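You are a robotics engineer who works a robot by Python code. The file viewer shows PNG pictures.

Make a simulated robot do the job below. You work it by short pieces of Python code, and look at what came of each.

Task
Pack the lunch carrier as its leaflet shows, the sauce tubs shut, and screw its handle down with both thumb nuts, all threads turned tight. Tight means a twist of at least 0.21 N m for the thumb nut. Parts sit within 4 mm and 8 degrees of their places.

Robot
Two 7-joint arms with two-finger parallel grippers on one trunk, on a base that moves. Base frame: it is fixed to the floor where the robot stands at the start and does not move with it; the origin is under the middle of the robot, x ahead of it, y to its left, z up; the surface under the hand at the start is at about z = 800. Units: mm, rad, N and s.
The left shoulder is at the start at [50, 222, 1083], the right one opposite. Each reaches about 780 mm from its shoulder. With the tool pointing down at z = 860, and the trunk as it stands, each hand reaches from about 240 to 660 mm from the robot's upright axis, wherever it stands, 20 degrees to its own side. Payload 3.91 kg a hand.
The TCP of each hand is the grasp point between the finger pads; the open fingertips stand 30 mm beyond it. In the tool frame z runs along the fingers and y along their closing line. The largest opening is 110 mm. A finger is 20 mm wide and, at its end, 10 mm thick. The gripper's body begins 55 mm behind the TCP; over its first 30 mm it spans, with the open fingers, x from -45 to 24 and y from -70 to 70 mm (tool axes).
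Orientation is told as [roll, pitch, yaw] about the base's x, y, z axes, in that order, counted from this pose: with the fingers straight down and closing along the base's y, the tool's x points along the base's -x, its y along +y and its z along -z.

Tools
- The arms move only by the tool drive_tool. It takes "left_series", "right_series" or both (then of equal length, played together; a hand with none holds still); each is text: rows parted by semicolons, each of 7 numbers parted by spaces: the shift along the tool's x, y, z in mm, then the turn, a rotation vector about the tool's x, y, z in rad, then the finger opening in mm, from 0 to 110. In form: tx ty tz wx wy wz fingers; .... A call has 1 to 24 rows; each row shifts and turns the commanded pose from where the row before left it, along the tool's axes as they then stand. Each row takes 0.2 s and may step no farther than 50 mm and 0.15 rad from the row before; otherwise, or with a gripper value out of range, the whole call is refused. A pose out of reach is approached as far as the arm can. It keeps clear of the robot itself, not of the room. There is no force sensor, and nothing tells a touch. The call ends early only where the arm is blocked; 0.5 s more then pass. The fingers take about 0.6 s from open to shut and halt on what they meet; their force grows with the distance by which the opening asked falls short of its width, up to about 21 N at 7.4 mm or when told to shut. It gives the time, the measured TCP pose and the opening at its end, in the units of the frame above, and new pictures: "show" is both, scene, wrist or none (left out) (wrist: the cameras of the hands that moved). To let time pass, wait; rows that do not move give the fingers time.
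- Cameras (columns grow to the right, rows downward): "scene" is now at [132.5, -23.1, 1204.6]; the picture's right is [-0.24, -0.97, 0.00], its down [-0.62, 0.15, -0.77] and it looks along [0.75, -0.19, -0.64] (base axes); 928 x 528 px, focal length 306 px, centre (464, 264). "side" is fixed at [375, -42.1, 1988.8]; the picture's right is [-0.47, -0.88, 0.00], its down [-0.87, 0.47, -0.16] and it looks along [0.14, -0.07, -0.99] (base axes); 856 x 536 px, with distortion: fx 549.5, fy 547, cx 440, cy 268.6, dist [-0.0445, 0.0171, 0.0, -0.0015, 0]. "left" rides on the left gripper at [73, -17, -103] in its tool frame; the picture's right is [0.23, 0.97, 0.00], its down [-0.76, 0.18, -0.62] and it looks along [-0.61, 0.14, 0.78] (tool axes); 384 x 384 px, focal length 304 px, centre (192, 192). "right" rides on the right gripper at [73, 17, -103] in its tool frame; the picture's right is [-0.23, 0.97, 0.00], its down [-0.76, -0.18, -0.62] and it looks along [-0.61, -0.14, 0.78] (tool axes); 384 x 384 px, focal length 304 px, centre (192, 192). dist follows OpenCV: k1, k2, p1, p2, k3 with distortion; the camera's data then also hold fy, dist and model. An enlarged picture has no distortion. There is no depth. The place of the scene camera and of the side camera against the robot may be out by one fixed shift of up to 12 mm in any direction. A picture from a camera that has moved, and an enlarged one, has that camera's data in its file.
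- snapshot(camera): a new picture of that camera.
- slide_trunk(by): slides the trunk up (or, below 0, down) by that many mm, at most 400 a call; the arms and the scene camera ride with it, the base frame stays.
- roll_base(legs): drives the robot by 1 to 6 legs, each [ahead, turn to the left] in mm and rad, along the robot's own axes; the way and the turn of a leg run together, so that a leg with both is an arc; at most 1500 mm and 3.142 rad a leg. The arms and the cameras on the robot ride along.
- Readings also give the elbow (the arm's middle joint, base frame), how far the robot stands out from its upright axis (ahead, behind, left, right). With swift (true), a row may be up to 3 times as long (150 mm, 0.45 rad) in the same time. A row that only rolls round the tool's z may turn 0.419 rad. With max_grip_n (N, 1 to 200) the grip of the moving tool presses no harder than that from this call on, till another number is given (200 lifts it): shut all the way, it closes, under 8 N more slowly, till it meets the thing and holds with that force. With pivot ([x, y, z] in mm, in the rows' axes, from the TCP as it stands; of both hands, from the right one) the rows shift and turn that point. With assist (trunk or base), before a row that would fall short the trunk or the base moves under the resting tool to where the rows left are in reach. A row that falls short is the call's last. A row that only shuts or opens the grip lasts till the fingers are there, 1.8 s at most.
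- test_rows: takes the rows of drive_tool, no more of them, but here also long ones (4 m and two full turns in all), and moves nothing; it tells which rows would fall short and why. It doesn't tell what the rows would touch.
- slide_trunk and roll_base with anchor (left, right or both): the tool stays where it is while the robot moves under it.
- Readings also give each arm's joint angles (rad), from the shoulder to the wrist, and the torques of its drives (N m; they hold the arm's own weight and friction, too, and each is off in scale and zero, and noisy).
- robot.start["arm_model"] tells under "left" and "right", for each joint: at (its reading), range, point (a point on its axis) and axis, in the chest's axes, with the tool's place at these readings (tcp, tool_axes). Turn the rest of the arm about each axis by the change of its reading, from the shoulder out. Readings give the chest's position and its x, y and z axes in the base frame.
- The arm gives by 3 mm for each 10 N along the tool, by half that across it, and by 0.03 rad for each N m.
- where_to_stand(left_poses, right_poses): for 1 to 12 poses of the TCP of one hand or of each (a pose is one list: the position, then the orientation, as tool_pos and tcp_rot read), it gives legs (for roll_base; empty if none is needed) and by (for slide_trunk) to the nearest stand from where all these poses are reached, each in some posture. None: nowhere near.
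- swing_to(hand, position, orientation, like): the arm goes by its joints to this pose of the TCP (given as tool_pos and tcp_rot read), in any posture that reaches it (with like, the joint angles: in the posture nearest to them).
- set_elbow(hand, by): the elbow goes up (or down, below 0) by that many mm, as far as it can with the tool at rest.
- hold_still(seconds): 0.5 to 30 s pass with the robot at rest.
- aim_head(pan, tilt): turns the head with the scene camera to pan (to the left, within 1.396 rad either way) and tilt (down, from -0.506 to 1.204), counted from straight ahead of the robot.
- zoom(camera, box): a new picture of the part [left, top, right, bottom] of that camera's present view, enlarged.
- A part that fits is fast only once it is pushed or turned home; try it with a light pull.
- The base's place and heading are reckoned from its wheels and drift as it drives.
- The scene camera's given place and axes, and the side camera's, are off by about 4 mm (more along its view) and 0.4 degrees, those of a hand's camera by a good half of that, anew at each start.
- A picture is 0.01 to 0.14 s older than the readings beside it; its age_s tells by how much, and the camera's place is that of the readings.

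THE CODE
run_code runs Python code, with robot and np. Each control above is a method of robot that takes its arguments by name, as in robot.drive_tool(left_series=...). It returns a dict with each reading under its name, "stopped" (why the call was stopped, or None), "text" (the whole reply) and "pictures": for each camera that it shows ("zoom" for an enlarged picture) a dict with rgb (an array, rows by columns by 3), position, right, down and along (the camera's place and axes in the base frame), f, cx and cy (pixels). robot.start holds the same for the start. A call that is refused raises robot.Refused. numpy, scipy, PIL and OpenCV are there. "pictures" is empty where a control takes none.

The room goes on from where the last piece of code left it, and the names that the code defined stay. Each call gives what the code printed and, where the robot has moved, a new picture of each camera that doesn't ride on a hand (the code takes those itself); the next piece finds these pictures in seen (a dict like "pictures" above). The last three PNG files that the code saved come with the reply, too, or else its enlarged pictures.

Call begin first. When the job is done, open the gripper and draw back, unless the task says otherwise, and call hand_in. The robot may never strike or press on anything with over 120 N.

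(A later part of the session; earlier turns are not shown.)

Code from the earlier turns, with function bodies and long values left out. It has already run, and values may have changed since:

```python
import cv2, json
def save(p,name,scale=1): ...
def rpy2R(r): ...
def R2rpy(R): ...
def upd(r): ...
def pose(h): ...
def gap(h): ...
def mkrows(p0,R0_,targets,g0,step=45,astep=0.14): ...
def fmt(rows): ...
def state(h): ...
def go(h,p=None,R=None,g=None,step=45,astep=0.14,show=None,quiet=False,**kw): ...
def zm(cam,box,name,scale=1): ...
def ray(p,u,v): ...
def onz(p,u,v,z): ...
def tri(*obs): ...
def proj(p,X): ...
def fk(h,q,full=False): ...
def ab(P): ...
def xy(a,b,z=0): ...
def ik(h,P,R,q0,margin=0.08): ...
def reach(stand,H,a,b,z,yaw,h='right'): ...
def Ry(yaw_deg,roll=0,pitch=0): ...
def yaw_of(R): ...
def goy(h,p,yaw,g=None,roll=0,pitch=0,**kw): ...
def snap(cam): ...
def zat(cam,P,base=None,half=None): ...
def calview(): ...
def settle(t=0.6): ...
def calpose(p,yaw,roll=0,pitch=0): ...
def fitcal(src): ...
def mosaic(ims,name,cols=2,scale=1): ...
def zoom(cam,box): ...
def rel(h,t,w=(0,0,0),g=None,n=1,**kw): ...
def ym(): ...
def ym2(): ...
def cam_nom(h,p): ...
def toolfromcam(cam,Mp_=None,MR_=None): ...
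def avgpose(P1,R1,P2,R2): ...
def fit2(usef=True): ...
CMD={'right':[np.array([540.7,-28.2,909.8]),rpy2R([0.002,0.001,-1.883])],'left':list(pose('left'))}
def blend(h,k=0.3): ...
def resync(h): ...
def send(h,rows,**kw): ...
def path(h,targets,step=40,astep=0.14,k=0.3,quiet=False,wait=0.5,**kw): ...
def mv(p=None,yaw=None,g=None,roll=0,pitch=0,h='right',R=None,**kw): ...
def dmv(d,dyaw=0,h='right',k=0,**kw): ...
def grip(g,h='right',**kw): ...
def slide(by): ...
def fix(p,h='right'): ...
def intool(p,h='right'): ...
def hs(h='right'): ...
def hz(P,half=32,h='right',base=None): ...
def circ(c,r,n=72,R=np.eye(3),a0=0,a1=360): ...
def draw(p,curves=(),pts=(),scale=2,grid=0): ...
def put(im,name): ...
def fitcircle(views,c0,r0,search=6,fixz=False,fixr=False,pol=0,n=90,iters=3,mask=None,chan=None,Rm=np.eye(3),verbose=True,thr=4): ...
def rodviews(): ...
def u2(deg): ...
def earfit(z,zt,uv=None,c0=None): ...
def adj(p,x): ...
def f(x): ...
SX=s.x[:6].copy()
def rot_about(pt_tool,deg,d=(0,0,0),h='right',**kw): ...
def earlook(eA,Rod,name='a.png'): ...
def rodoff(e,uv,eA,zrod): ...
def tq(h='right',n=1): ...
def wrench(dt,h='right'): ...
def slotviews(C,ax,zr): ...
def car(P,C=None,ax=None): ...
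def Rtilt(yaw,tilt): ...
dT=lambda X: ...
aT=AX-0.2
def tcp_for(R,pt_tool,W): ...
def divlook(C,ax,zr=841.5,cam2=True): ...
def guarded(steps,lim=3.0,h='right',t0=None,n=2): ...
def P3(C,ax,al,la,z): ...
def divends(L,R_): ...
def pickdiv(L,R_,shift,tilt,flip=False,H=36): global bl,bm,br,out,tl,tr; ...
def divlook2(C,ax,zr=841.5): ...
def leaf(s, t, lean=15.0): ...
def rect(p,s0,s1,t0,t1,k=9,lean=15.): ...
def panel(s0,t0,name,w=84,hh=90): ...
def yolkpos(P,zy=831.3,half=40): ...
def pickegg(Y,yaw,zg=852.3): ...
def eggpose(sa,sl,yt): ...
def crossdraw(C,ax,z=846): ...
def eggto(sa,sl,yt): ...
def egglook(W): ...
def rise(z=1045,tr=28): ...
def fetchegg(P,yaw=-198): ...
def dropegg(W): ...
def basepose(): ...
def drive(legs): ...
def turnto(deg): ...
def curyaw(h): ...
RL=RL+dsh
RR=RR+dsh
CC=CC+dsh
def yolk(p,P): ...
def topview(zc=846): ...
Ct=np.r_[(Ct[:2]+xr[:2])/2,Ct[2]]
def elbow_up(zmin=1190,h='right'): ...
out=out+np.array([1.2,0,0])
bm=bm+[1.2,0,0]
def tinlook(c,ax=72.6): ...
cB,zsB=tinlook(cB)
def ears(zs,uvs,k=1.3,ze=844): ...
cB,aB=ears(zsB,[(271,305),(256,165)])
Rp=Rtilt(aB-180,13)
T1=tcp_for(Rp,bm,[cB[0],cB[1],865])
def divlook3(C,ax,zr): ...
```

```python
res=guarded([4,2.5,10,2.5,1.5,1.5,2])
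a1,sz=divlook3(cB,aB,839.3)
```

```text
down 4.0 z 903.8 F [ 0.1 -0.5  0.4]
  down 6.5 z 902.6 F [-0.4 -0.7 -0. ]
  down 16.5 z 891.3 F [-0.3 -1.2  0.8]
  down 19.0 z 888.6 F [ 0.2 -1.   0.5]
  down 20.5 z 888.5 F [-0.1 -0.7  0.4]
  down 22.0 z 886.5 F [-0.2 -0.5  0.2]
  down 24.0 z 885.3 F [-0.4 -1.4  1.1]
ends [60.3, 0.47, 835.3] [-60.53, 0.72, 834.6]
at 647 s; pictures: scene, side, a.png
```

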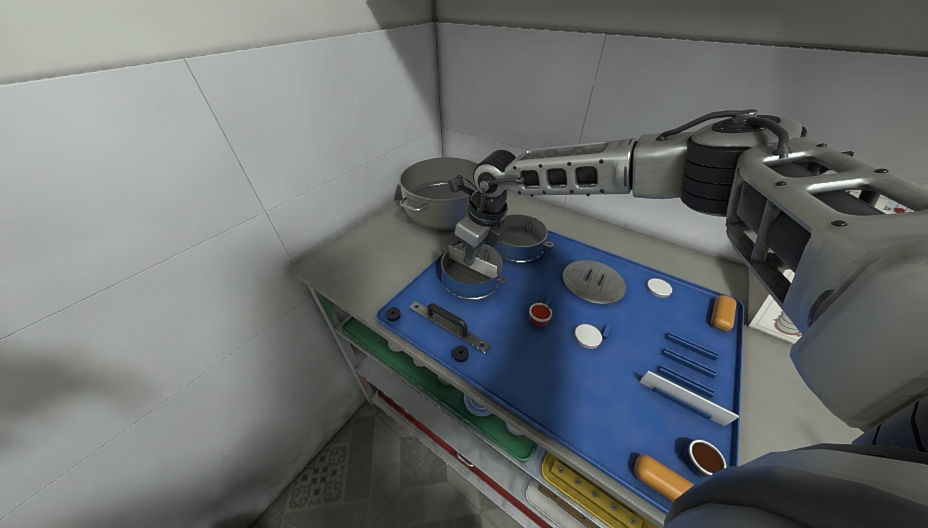

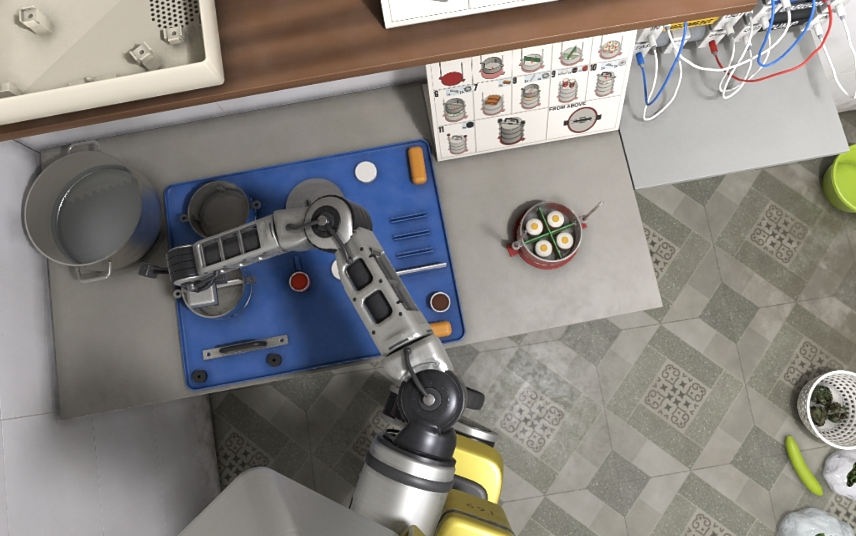

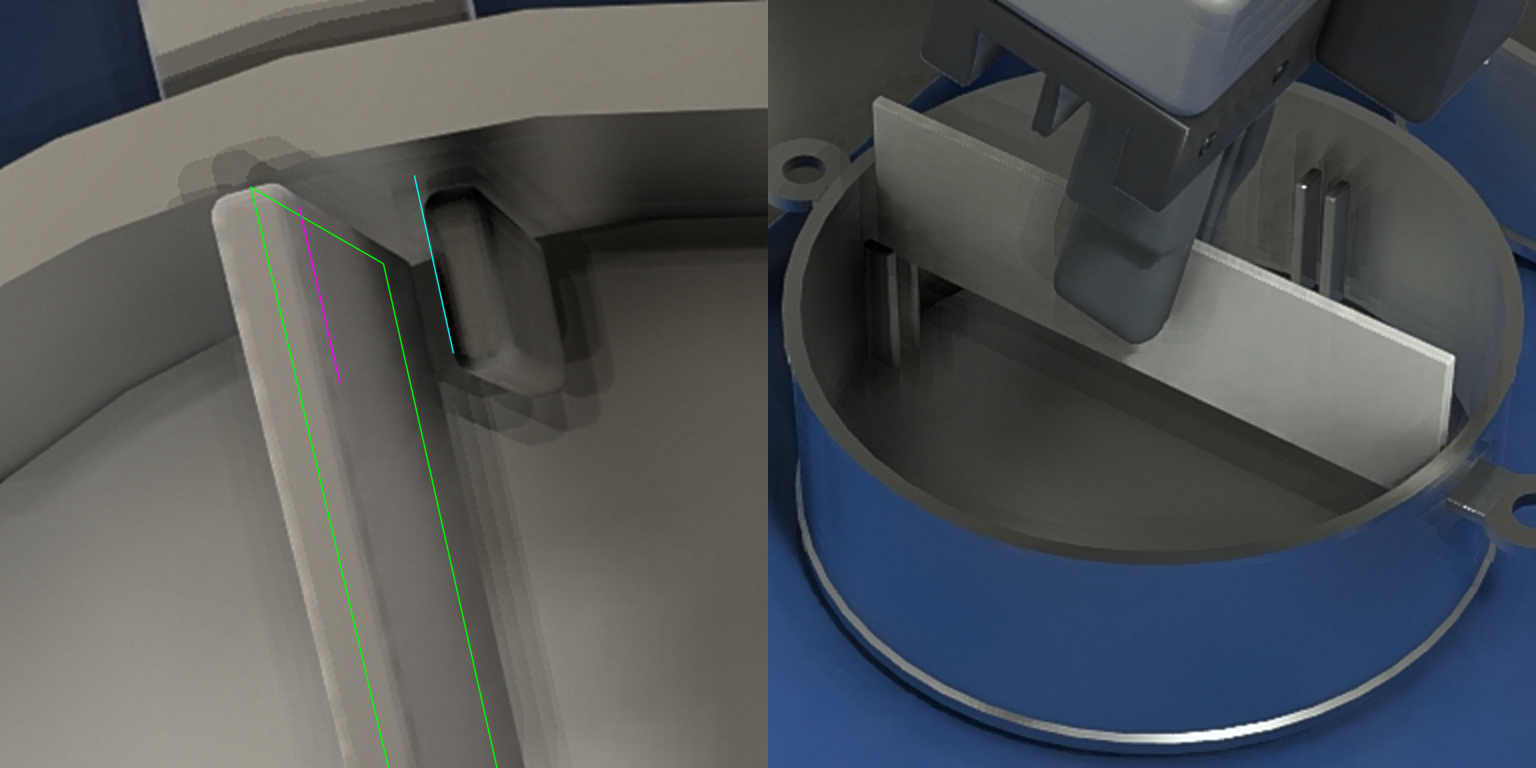

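```python
res=guarded([10,10,4,2,1.5,1.5,1.5,1.5],t0=res[2])
assert res[1]
slide(1.5); grip(14); slide(50)
p=CMD['right'][0]; mv([p[0],p[1],990],R=CMD['right'][1],step=25,quiet=True)
mv([712,322,1020],-198,g=80,step=30)
v=hs(); zs=[hz(cB+u2(aB)*70*s+[0,0,-2],32,base=v) for s in (1,-1)]
mosaic([draw(v,scale=1.3)]+[draw(z,pts=[cB+u2(aB)*79.6*s for s in (1,-1)],scale=1.3) for z in zs],'a.png',3)
```

```text
down 10.0 z 874.6 F [-0.4 -1.3  1. ]
  down 20.0 z 864.9 F [-0.3 -1.5  0.9]
  down 24.0 z 860.2 F [-0.4 -1.2  0.7]
  down 26.0 z 857.3 F [ 0.1 -0.3  0. ]
  down 27.5 z 856.6 F [-0.1 -0.8  2.3]
  down 29.0 z 858.7 F [ 0.1 -0.3  4.2]
gap 13.7
right pos [711.3, 320.1, 1021.9] rot [-0.005, -0.005, 2.827] gap 80.0 t=666.5
at 666 s; pictures: scene, side, a.png
```

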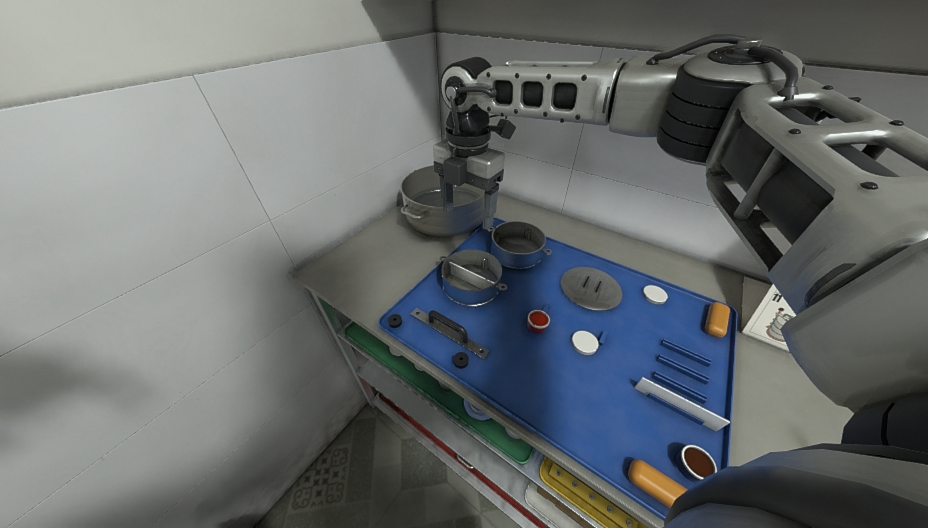

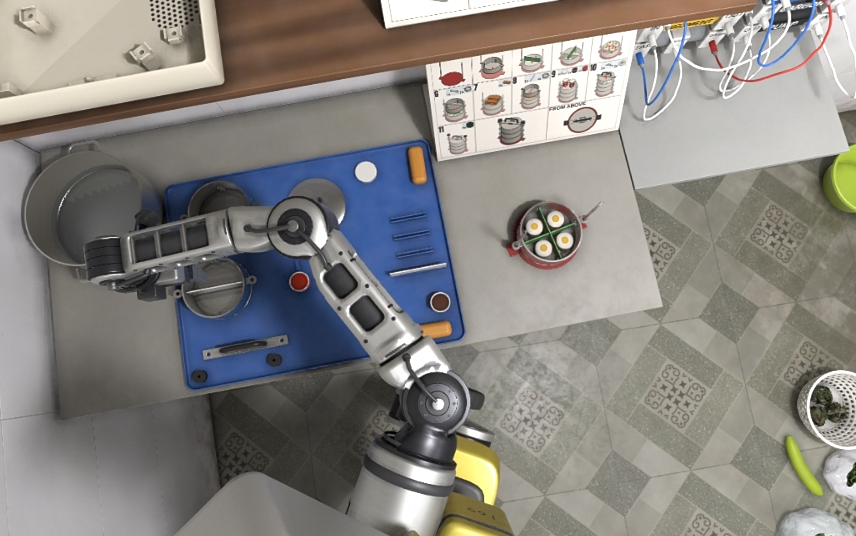

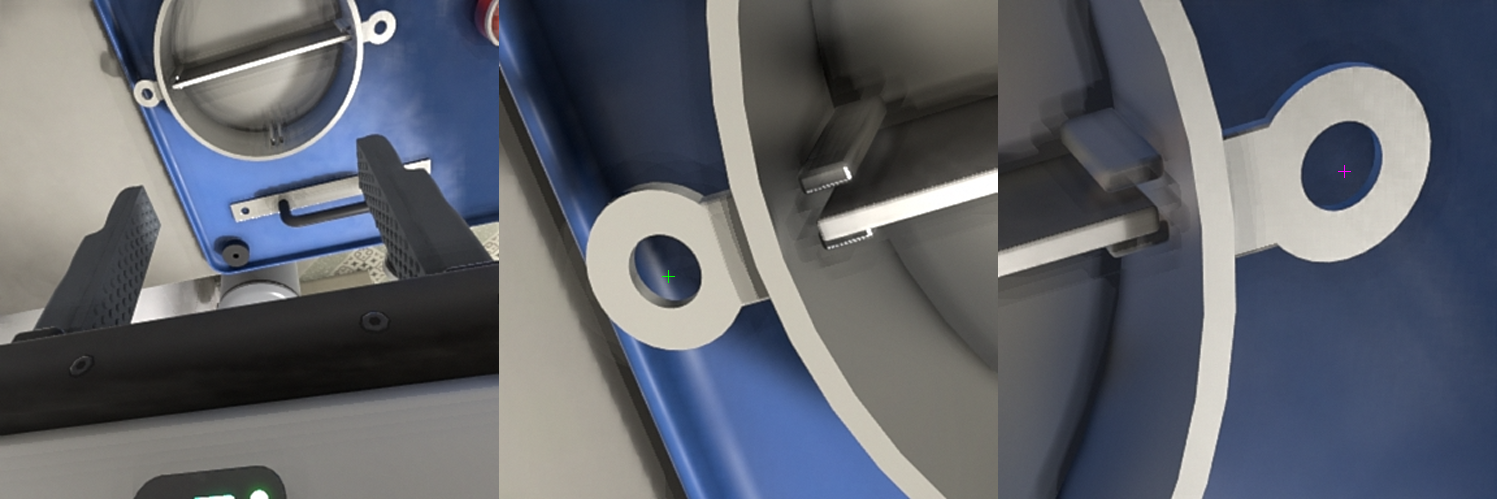

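```python
cB,aB=ears(zs,[(665-499,271),(1342-998,166)])
def picktin(c,ax,near=True):
    yaw=ax-180+36.5-(180 if near else 0); gp=np.array([c[0],c[1],0])+64.3*u2(yaw+90)
    mv([gp[0],gp[1],960],yaw,g=26,step=30,quiet=True); mv([gp[0],gp[1],895],yaw,step=20)
    v=hs(); d=gp-v['P']; d[2]=0; print('off',d)
    dmv(0.7*d+[0,0,855-v['P'][2]],step=15)
    grip(12); grip(0)
    v=hs(); zt=v['P'][2]-844; print('tcp',v['P'],'ear depth',zt,'yaw',yaw_of(v['R']),'delta',(yaw_of(v['R'])-ax)%180)
    dmv([0,0,25],step=10)
    v=hs(); e=hz(v['P']+v['R']@np.array([63.8,-18.2,11]),32,base=v)
    x=fitcircle([intool(e)],[63.8,-18.2,zt],4.2,search=30,fixz=True,fixr=True,pol=1,iters=6); x=fitcircle([intool(e)],x[:3],4.2,search=4,fixz=True,pol=1)
    eA=x[:3]; d=eA-[0,-64.3,0]; dl=np.degrees(np.arctan2(d[1],d[0])); print('dist',np.hypot(*d[:2]),'delta',dl)
    mosaic([draw(v,scale=1.3),draw(intool(e),[circ(eA,4.2)],scale=1.3)],'a.png')
    return eA,dl
eA,dl=picktin(cB,aB)
```

```text
circle [739.08, 388.69, 844.0, 4.17] n [90] med res 0.03
circle [694.83, 235.85, 844.0, 4.17] n [90] med res 0.02
159.1201764832954 73.8538265491472 [717.  312.3 844. ]
right pos [655.2, 288.7, 896.6] rot [0.002, -0.003, 1.927] gap 26.2 t=670.4
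off [1.1 1.2 0. ]
right pos [656.8, 290.3, 854.1] rot [0.005, -0.003, 1.927] gap 26.2 t=672.1
gap 11.8
gap 4.6
tcp [657.3 290.4 854.1] ear depth 10.076758039290326 yaw 110.34223859323177 delta 36.48841204408457
right pos [655.9, 290.3, 877.9] rot [0.0, -0.004, 1.927] gap 4.6 t=676.5
circle [62.96, -17.54, 10.08, 4.2] n [82] med res 0.1
circle [62.96, -17.54, 10.08, 4.27] n [81] med res 0.02
dist 78.42598862192956 delta 36.59981199969185
at 677 s; pictures: scene, side, a.png
```

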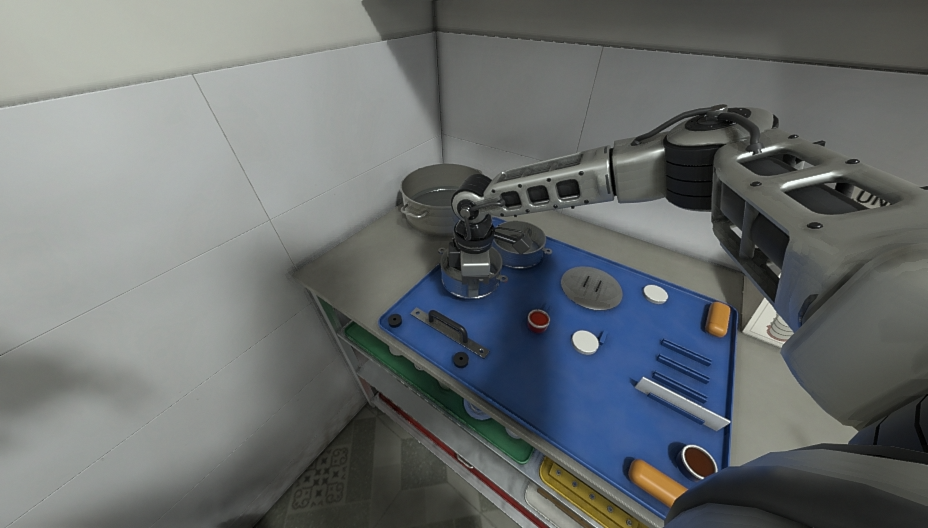

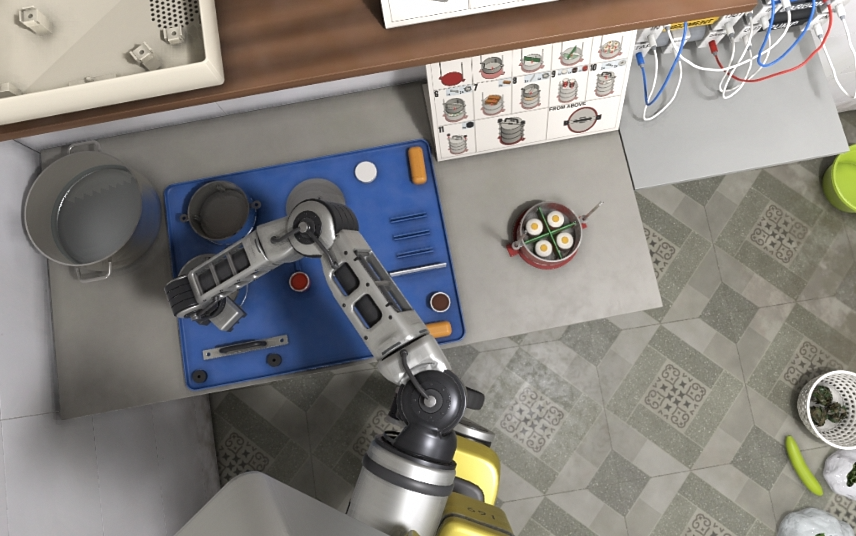

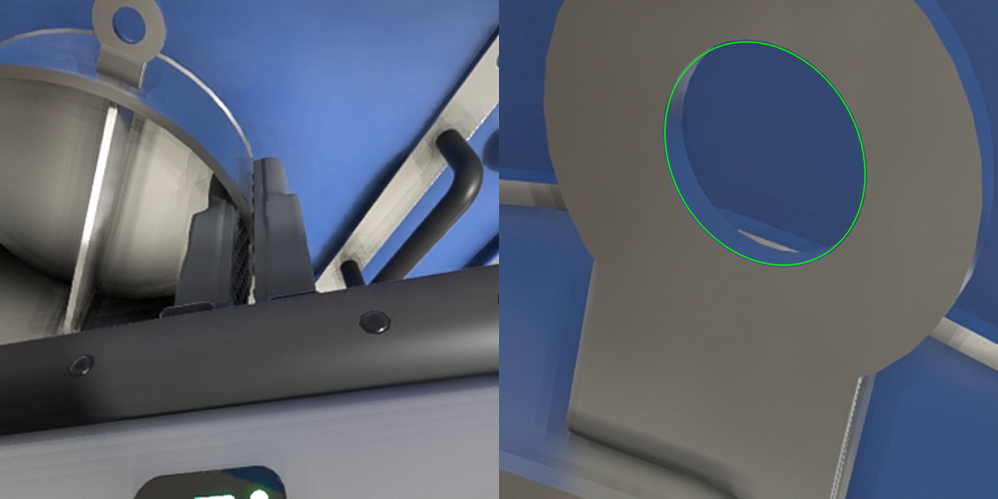

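```python
mv([655,285,1000],R=CMD['right'][1],step=25,quiet=True); mv([600,270,1070],-200,step=30,astep=0.12); elbow_up(1200)
turnto(0.0); r=upd(robot.aim_head(pan=-0.55,tilt=0.75)); settle(0.5)
zs=adj(zat('scene',CC+[0,0,-20]),SX); put(draw(zs,pts=[RL,RR],scale=1.5),'a.png')
```

```text
right pos [600.3, 269.6, 1071.1] rot [0.006, -0.001, 2.791] gap 4.6 t=680.9
base [136.5 117.7   0. ] -0.97 right pos [572.0, -101.7, 1070.7] rot [0.005, 0.0, 2.014] gap 4.6 t=684.0 [386.9, -317.0, 1258.0]
at 686 s; pictures: scene, side, a.png
```

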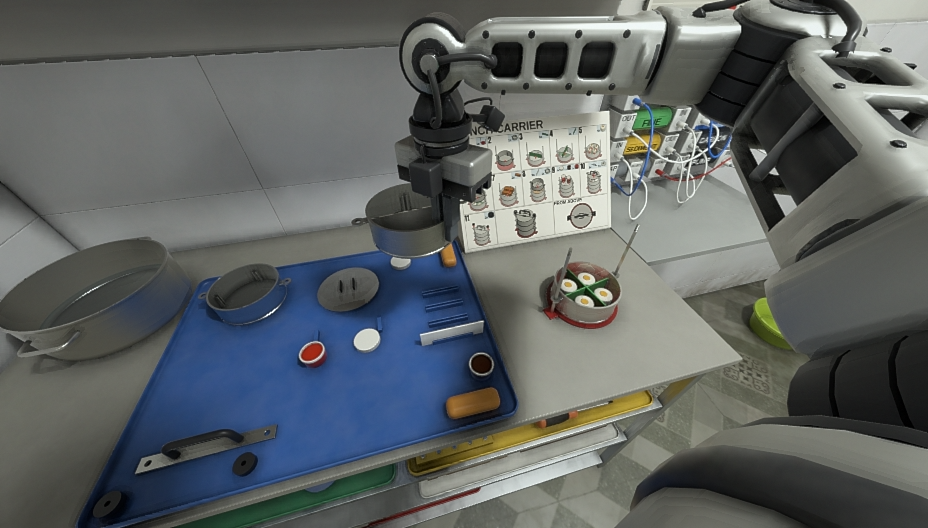

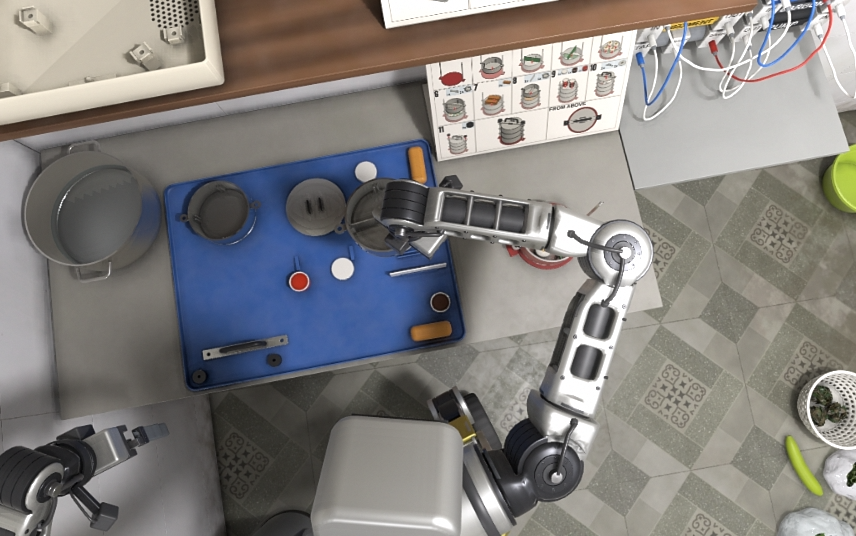

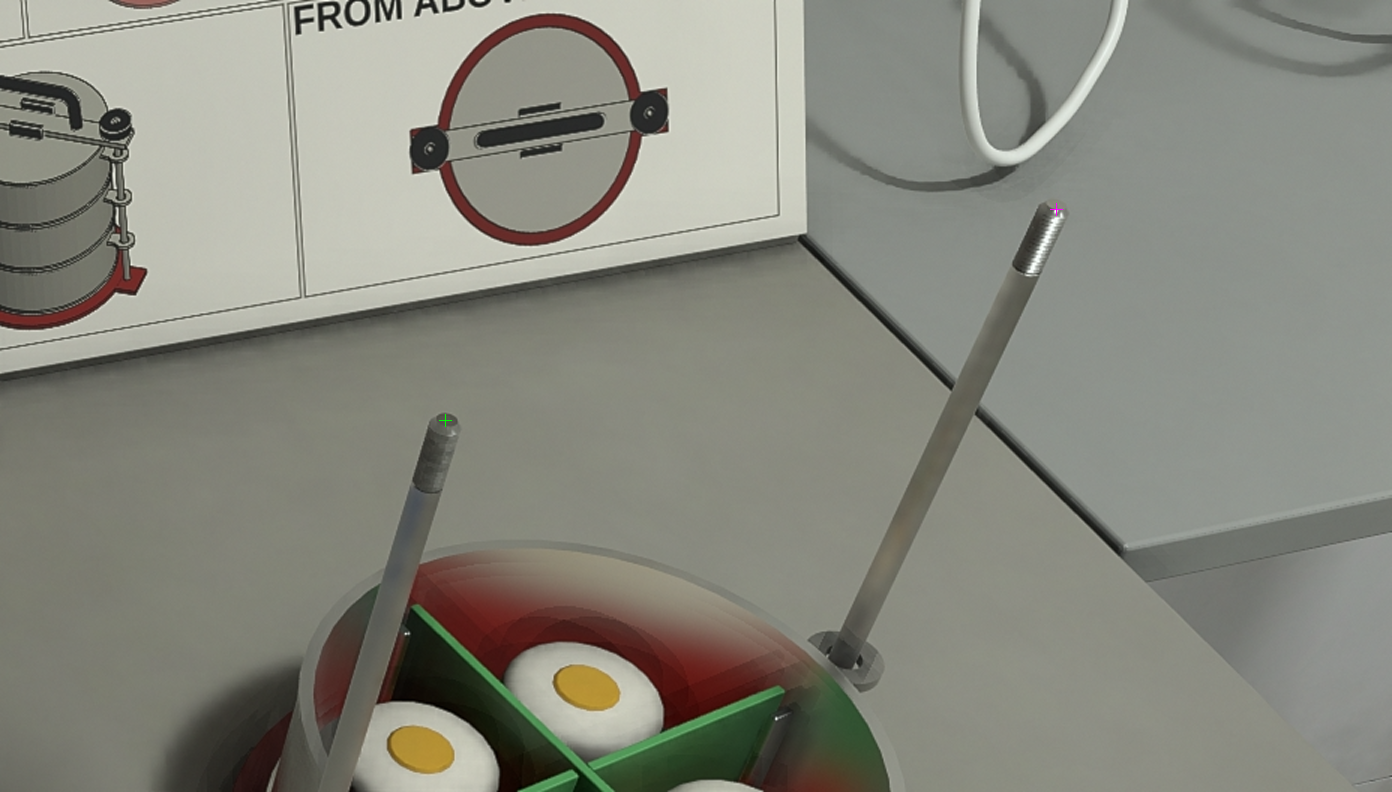

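```python
sL=onz(zs,445/1.5,420/1.5,978.2); sR=onz(zs,1054/1.5,206/1.5,978.2); print(sL,sR,np.degrees(np.arctan2(*(sL-sR)[1::-1])),np.linalg.norm(sL-sR))
def tinover(eA,dl,AXn):
    yawC=AXn-180+dl; tgt=RL-Ry(yawC)@eA; print(yawC,tgt)
    mv([570,-110,1070],yawC,astep=0.12,quiet=True)
    mv([tgt[0],tgt[1],1070],yawC,step=30,quiet=True)
    mv(tgt+[0,0,15],yawC,step=15)
def earB(zE,sL,sR):
    """right ear against the right rod, by the head camera, with the left tip as its reference"""
    sb=adj(snap('scene'),SX); q=adj(zat('scene',sR+[0,0,zE-978.2],sb),SX); u,v_=proj(q,sR+[0,0,zE-978.2])[0].astype(int)
    q1=adj(zat('scene',sL,sb),SX); u1,v1=proj(q1,sL)[0].astype(int)
    B=sR+[0,0,zE-978.2]
    im=draw(q,[circ(B,9.1),circ(B,4.2)],scale=6)[(v_-50)*6:(v_+50)*6,(u-55)*6:(u+55)*6]
    im1=draw(q1,[circ(sL+[0,0,zE-978.2],9.1),circ(sL,2.1)],scale=6)[(v1-75)*6:(v1+25)*6,(u1-40)*6:(u1+70)*6]
    mosaic([im1,im],'b.png'); return q,q1
tinover(eA,dl,83.45)
e=earlook(eA,RL); q,q1=earB((e['P']+e['R']@eA)[2],sL,sR)
```

```text
[ 500.1 -297.4  978.2] [ 482.7 -455.7  978.2] 83.71321057969364 159.24843215157705
-59.950188000308145 [ 546.7 -343.2  988.3]
right pos [548.1, -344.3, 1003.6] rot [0.001, -0.002, -1.047] gap 4.6 t=697.8
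ear [ 501.2 -299.   993.8] rod [ 500.  -297.5  978.2]
at 698 s; pictures: scene, side, a.png, b.png
```

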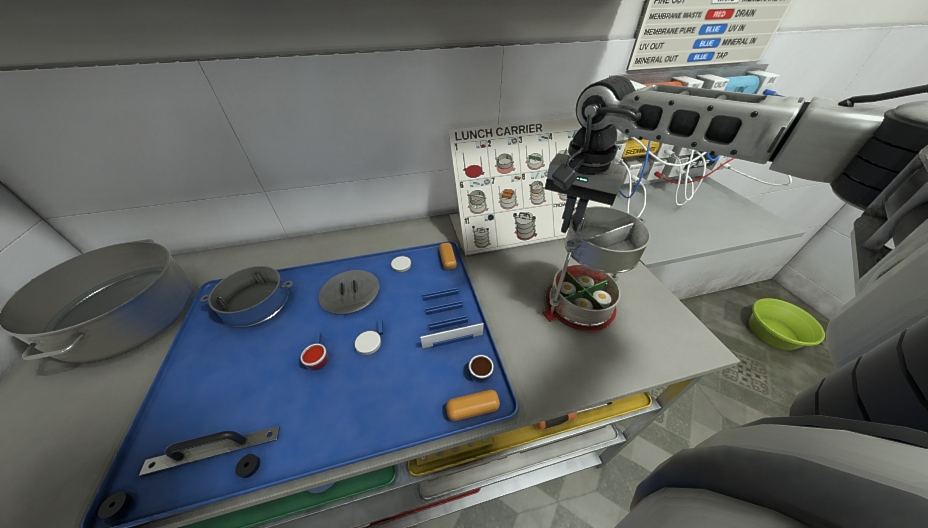

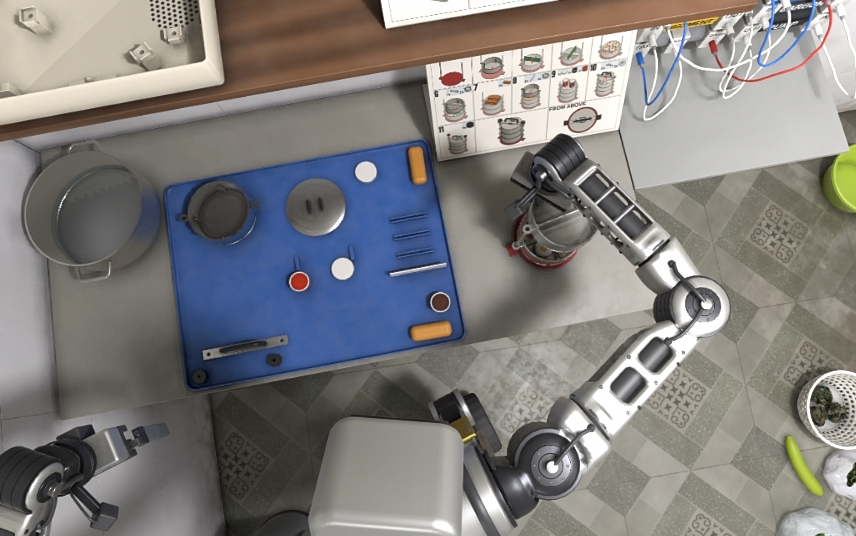

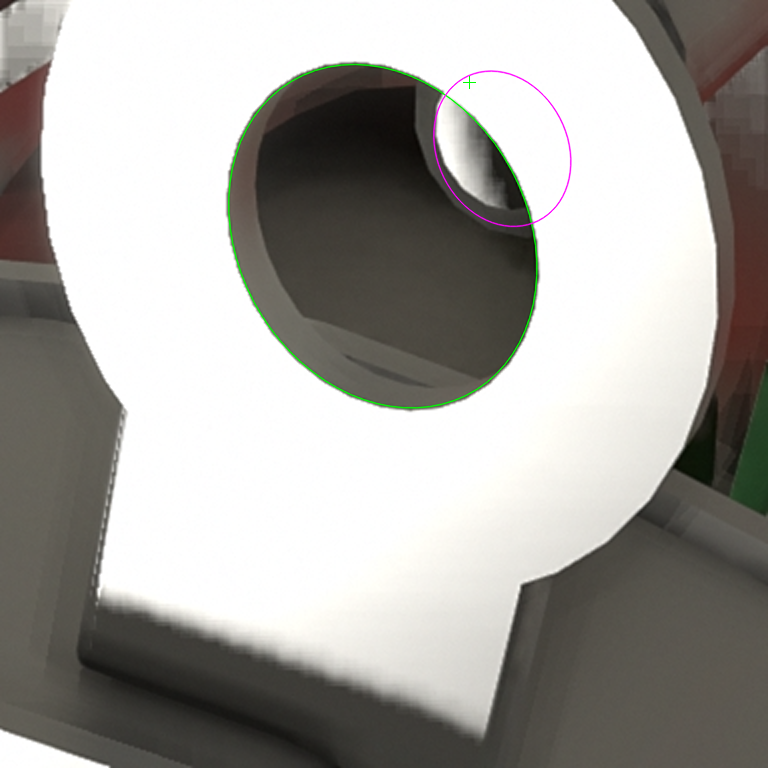

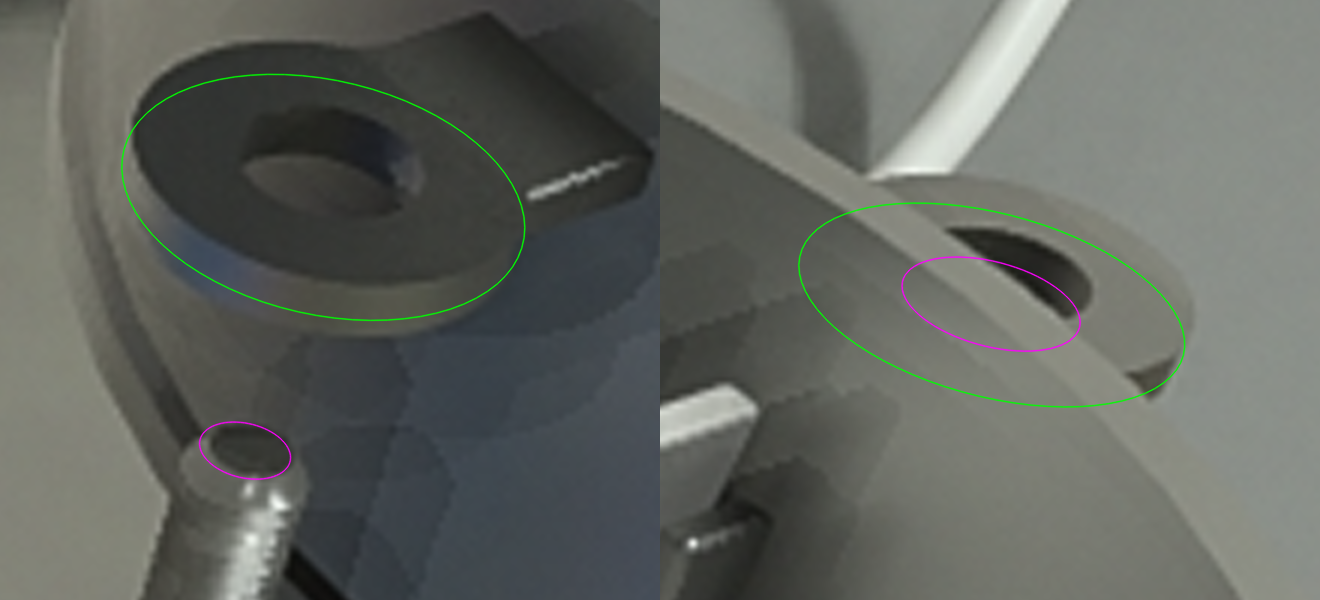

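```python
res=guarded([10,2,1.5,1.5,2,5],lim=2.5)
e=earlook(eA,RL); put(draw(zat('scene',CC),scale=1),'b.png')
```

```text
down 10.0 z 994.5 F [-1.9 -0.7  1.5]
  down 12.0 z 991.6 F [-1.  -0.5  0.7]
  down 13.5 z 990.7 F [-1.5 -0.6  0.7]
  down 15.0 z 989.5 F [-2.6 -0.9  1.4]
  down 17.0 z 987.0 F [-2.5 -0.8  1.4]
  down 22.0 z 981.6 F [-1.8 -0.6  1.1]
ear [ 500.6 -297.6  972.3] rod [ 500.  -297.5  978.2]
at 710 s; pictures: scene, side, a.png, b.png
```

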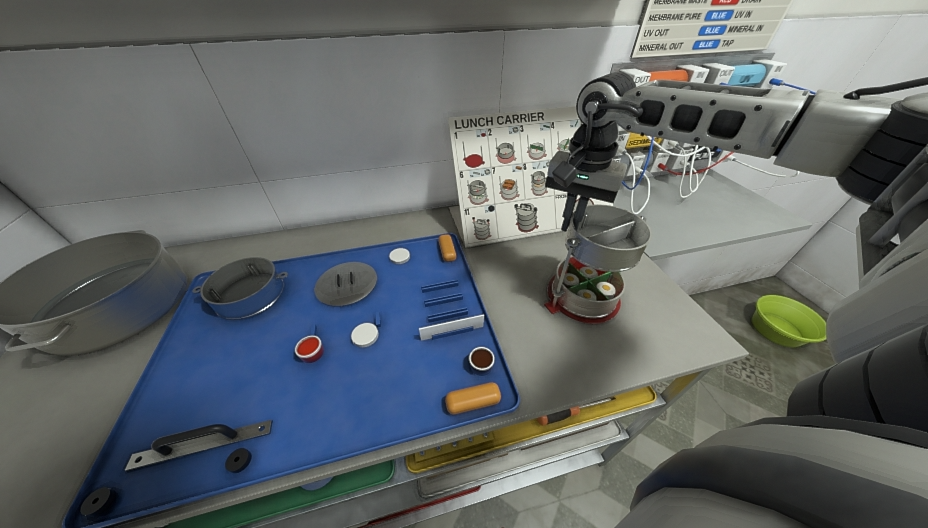

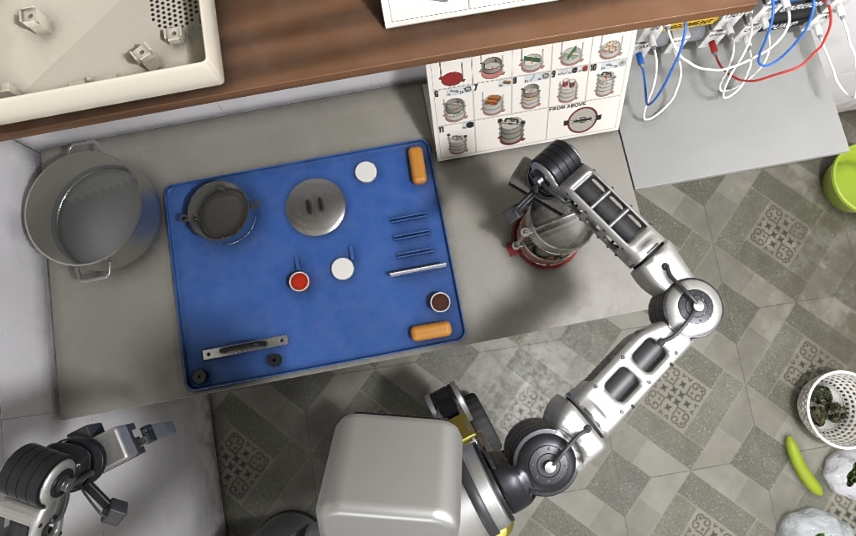

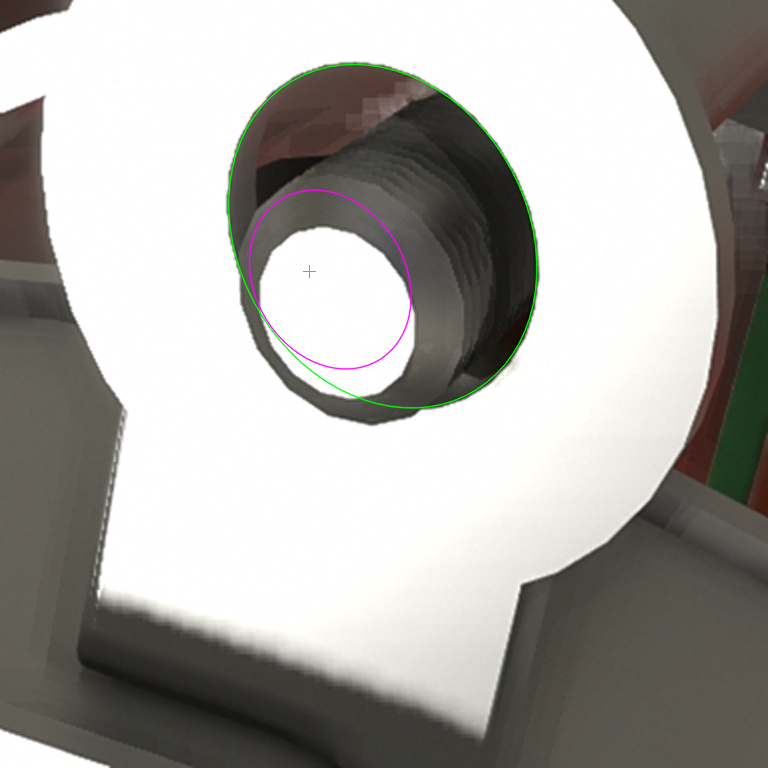

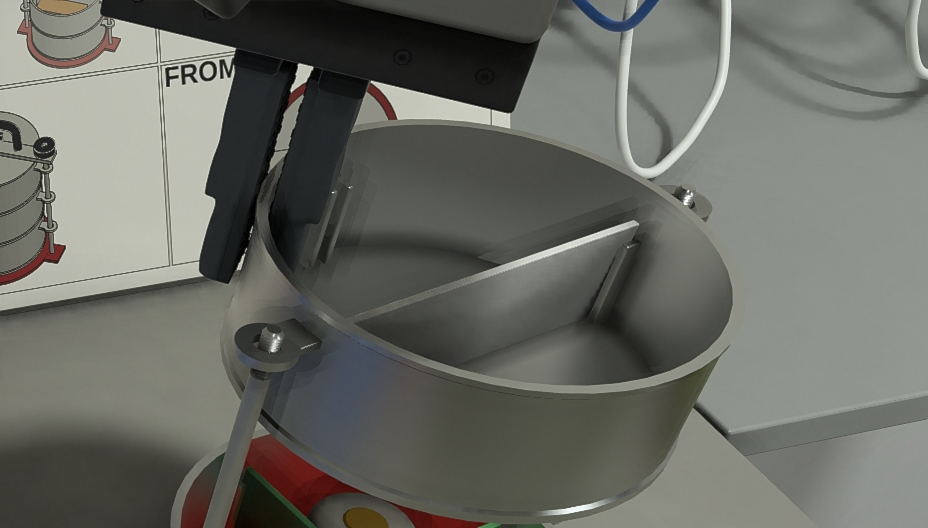

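```python
xt=CMD['right'][1][:,0]
dmv(-0.5*xt+[0,0,-66],step=8)
v=hs(); eb=hz(v['P']+v['R']@eA,32,base=v); put(draw(eb),'a.png')
res=guarded([4,2,1.5,1.5,1.5,1.5,1.5,1.5],lim=4)
put(draw(zat('scene',CC+[0,0,-110]),scale=1.5),'b.png')
```

```text
right pos [545.3, -344.7, 914.2] rot [0.003, -0.002, -1.047] gap 4.6 t=712.5
  down 4.0 z 910.9 F [ 0.3  0.3 -0.8]
  down 6.0 z 910.1 F [ 0.2  0.5 -0.1]
  down 7.5 z 909.3 F [ 0.8  0.2 -0.6]
  down 9.0 z 907.1 F [ 0.6  0.  -0.7]
  down 10.5 z 904.4 F [ 0.5  0.1 -0.9]
  down 12.0 z 903.9 F [-0.3  0.1  0.6]
  down 13.5 z 903.8 F [ 1.  -0.1  2.4]
  down 15.0 z 903.7 F [ 0.2 -0.6  5.5]
at 728 s; pictures: scene, side, a.png, b.png
```

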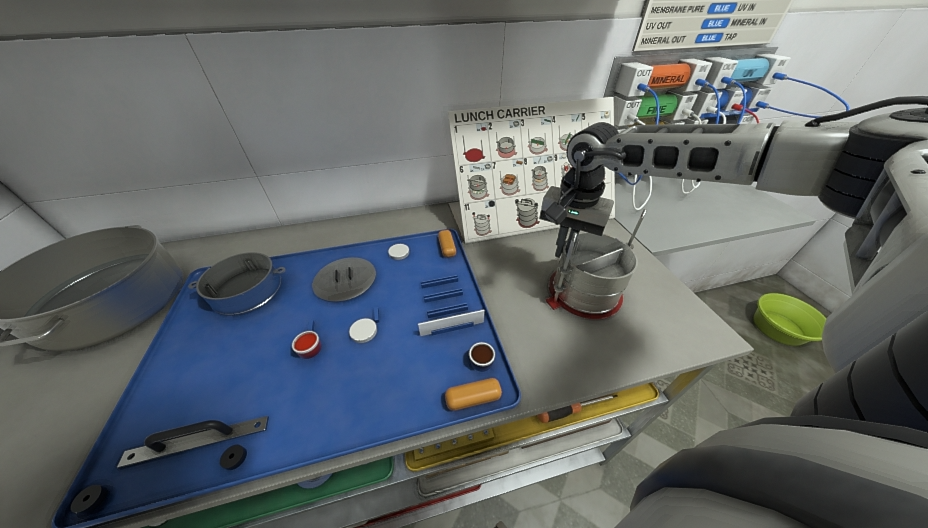

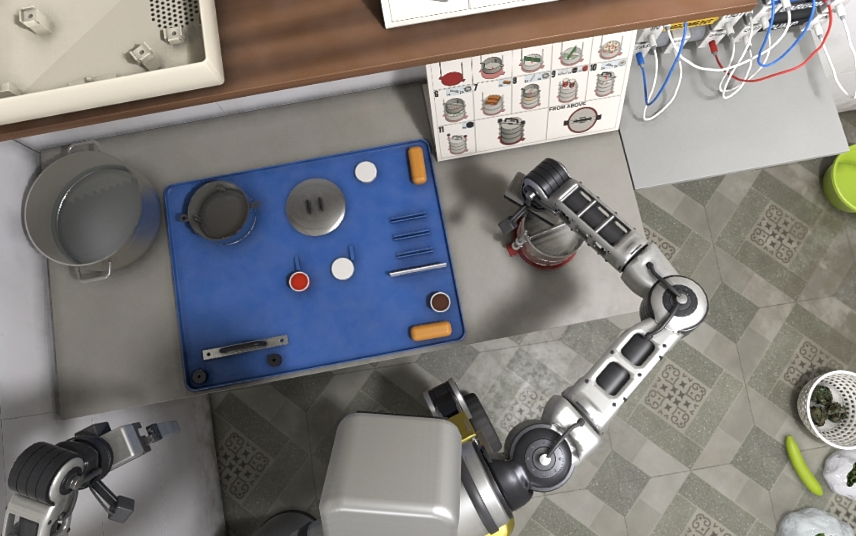

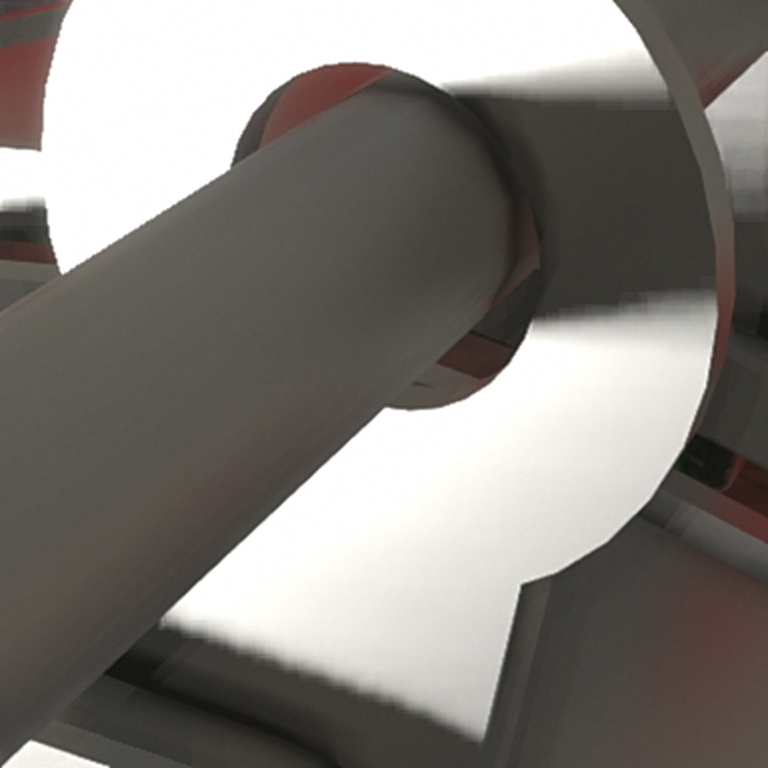

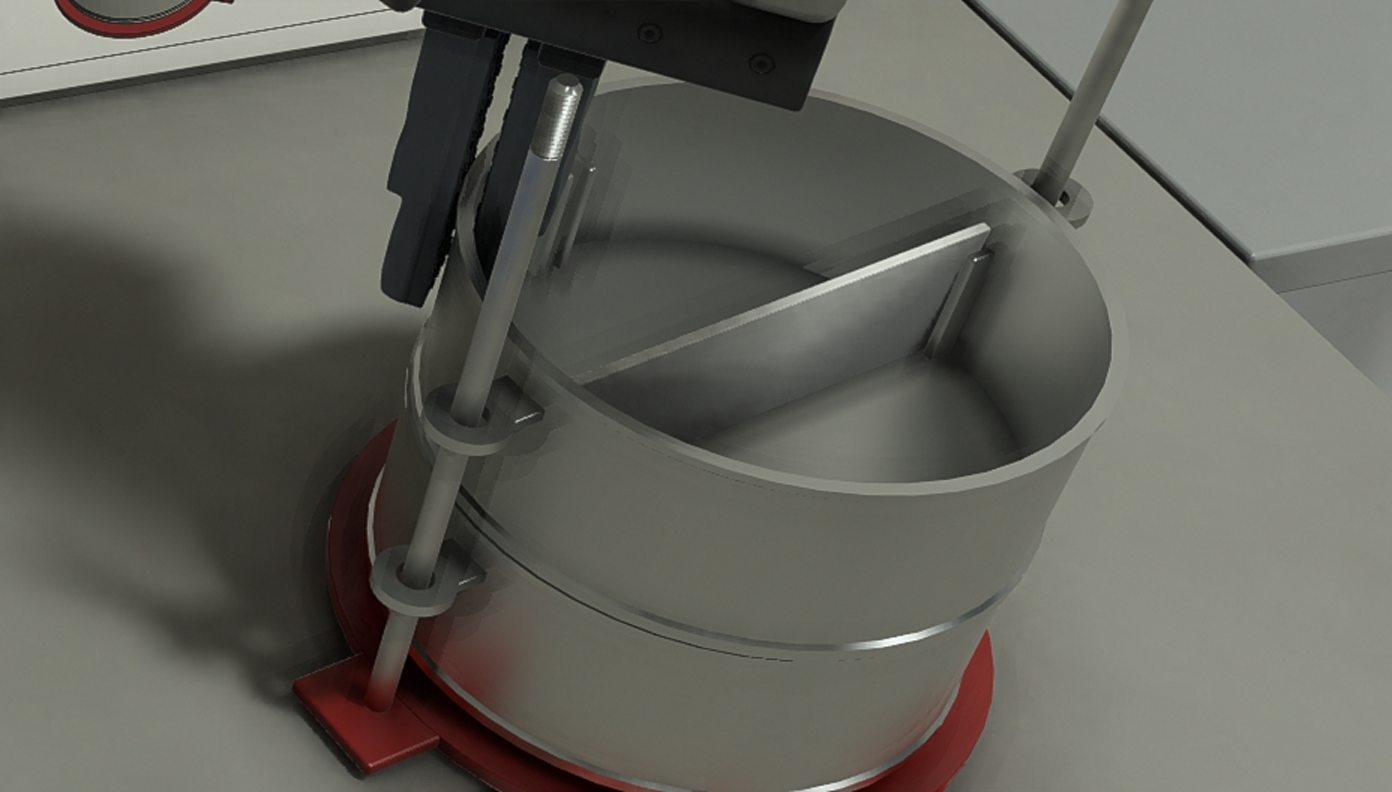

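```python
slide(2); grip(22); rise(1050,33)
grip(100); mv([520,-385,1090],aT-270,quiet=True)
v=hs(); z5=hz(Ct*[1,1,0]+[0,0,895],84,base=v); xr=fitcircle([z5],[Ct[0],Ct[1],904.5],66.2,search=7,fixz=True,fixr=True)
zL=hz(RL,32,base=v); zR=hz(RR,32,base=v)
mosaic([draw(z5,[circ(xr[:3],66.2),np.array([P3(xr[:3],aT,a,0,894) for a in (-60,60)])],scale=1.3)]+[draw(z_,pts=[RL,RR],scale=1.3) for z_ in (zL,zR)],'a.png',3)
C2=xr[:3].copy()
R1=xy(423,84,828)
mv([470,-150,1060],-198,quiet=True); mv([R1[0]+5,R1[1],925],-198,step=30); elbow_up(1170)
vr=hs(); zr1=hz(R1,96,base=vr); put(draw(zr1,pts=[R1]),'b.png')
sr1=adj(zat('scene',R1),SX); put(draw(sr1,pts=[R1],scale=1),'c.png')
```

```text
gap 21.5
gap 99.9
circle [491.79, -376.27, 904.5, 66.2] n [76] med res 0.28
right pos [432.4, -51.1, 925.9] rot [0.001, 0.002, 2.827] gap 99.9 t=744.2
elbow [378.1, -327.9, 1163.1] None
at 745 s; pictures: scene, side, a.png, b.png, c.png
```

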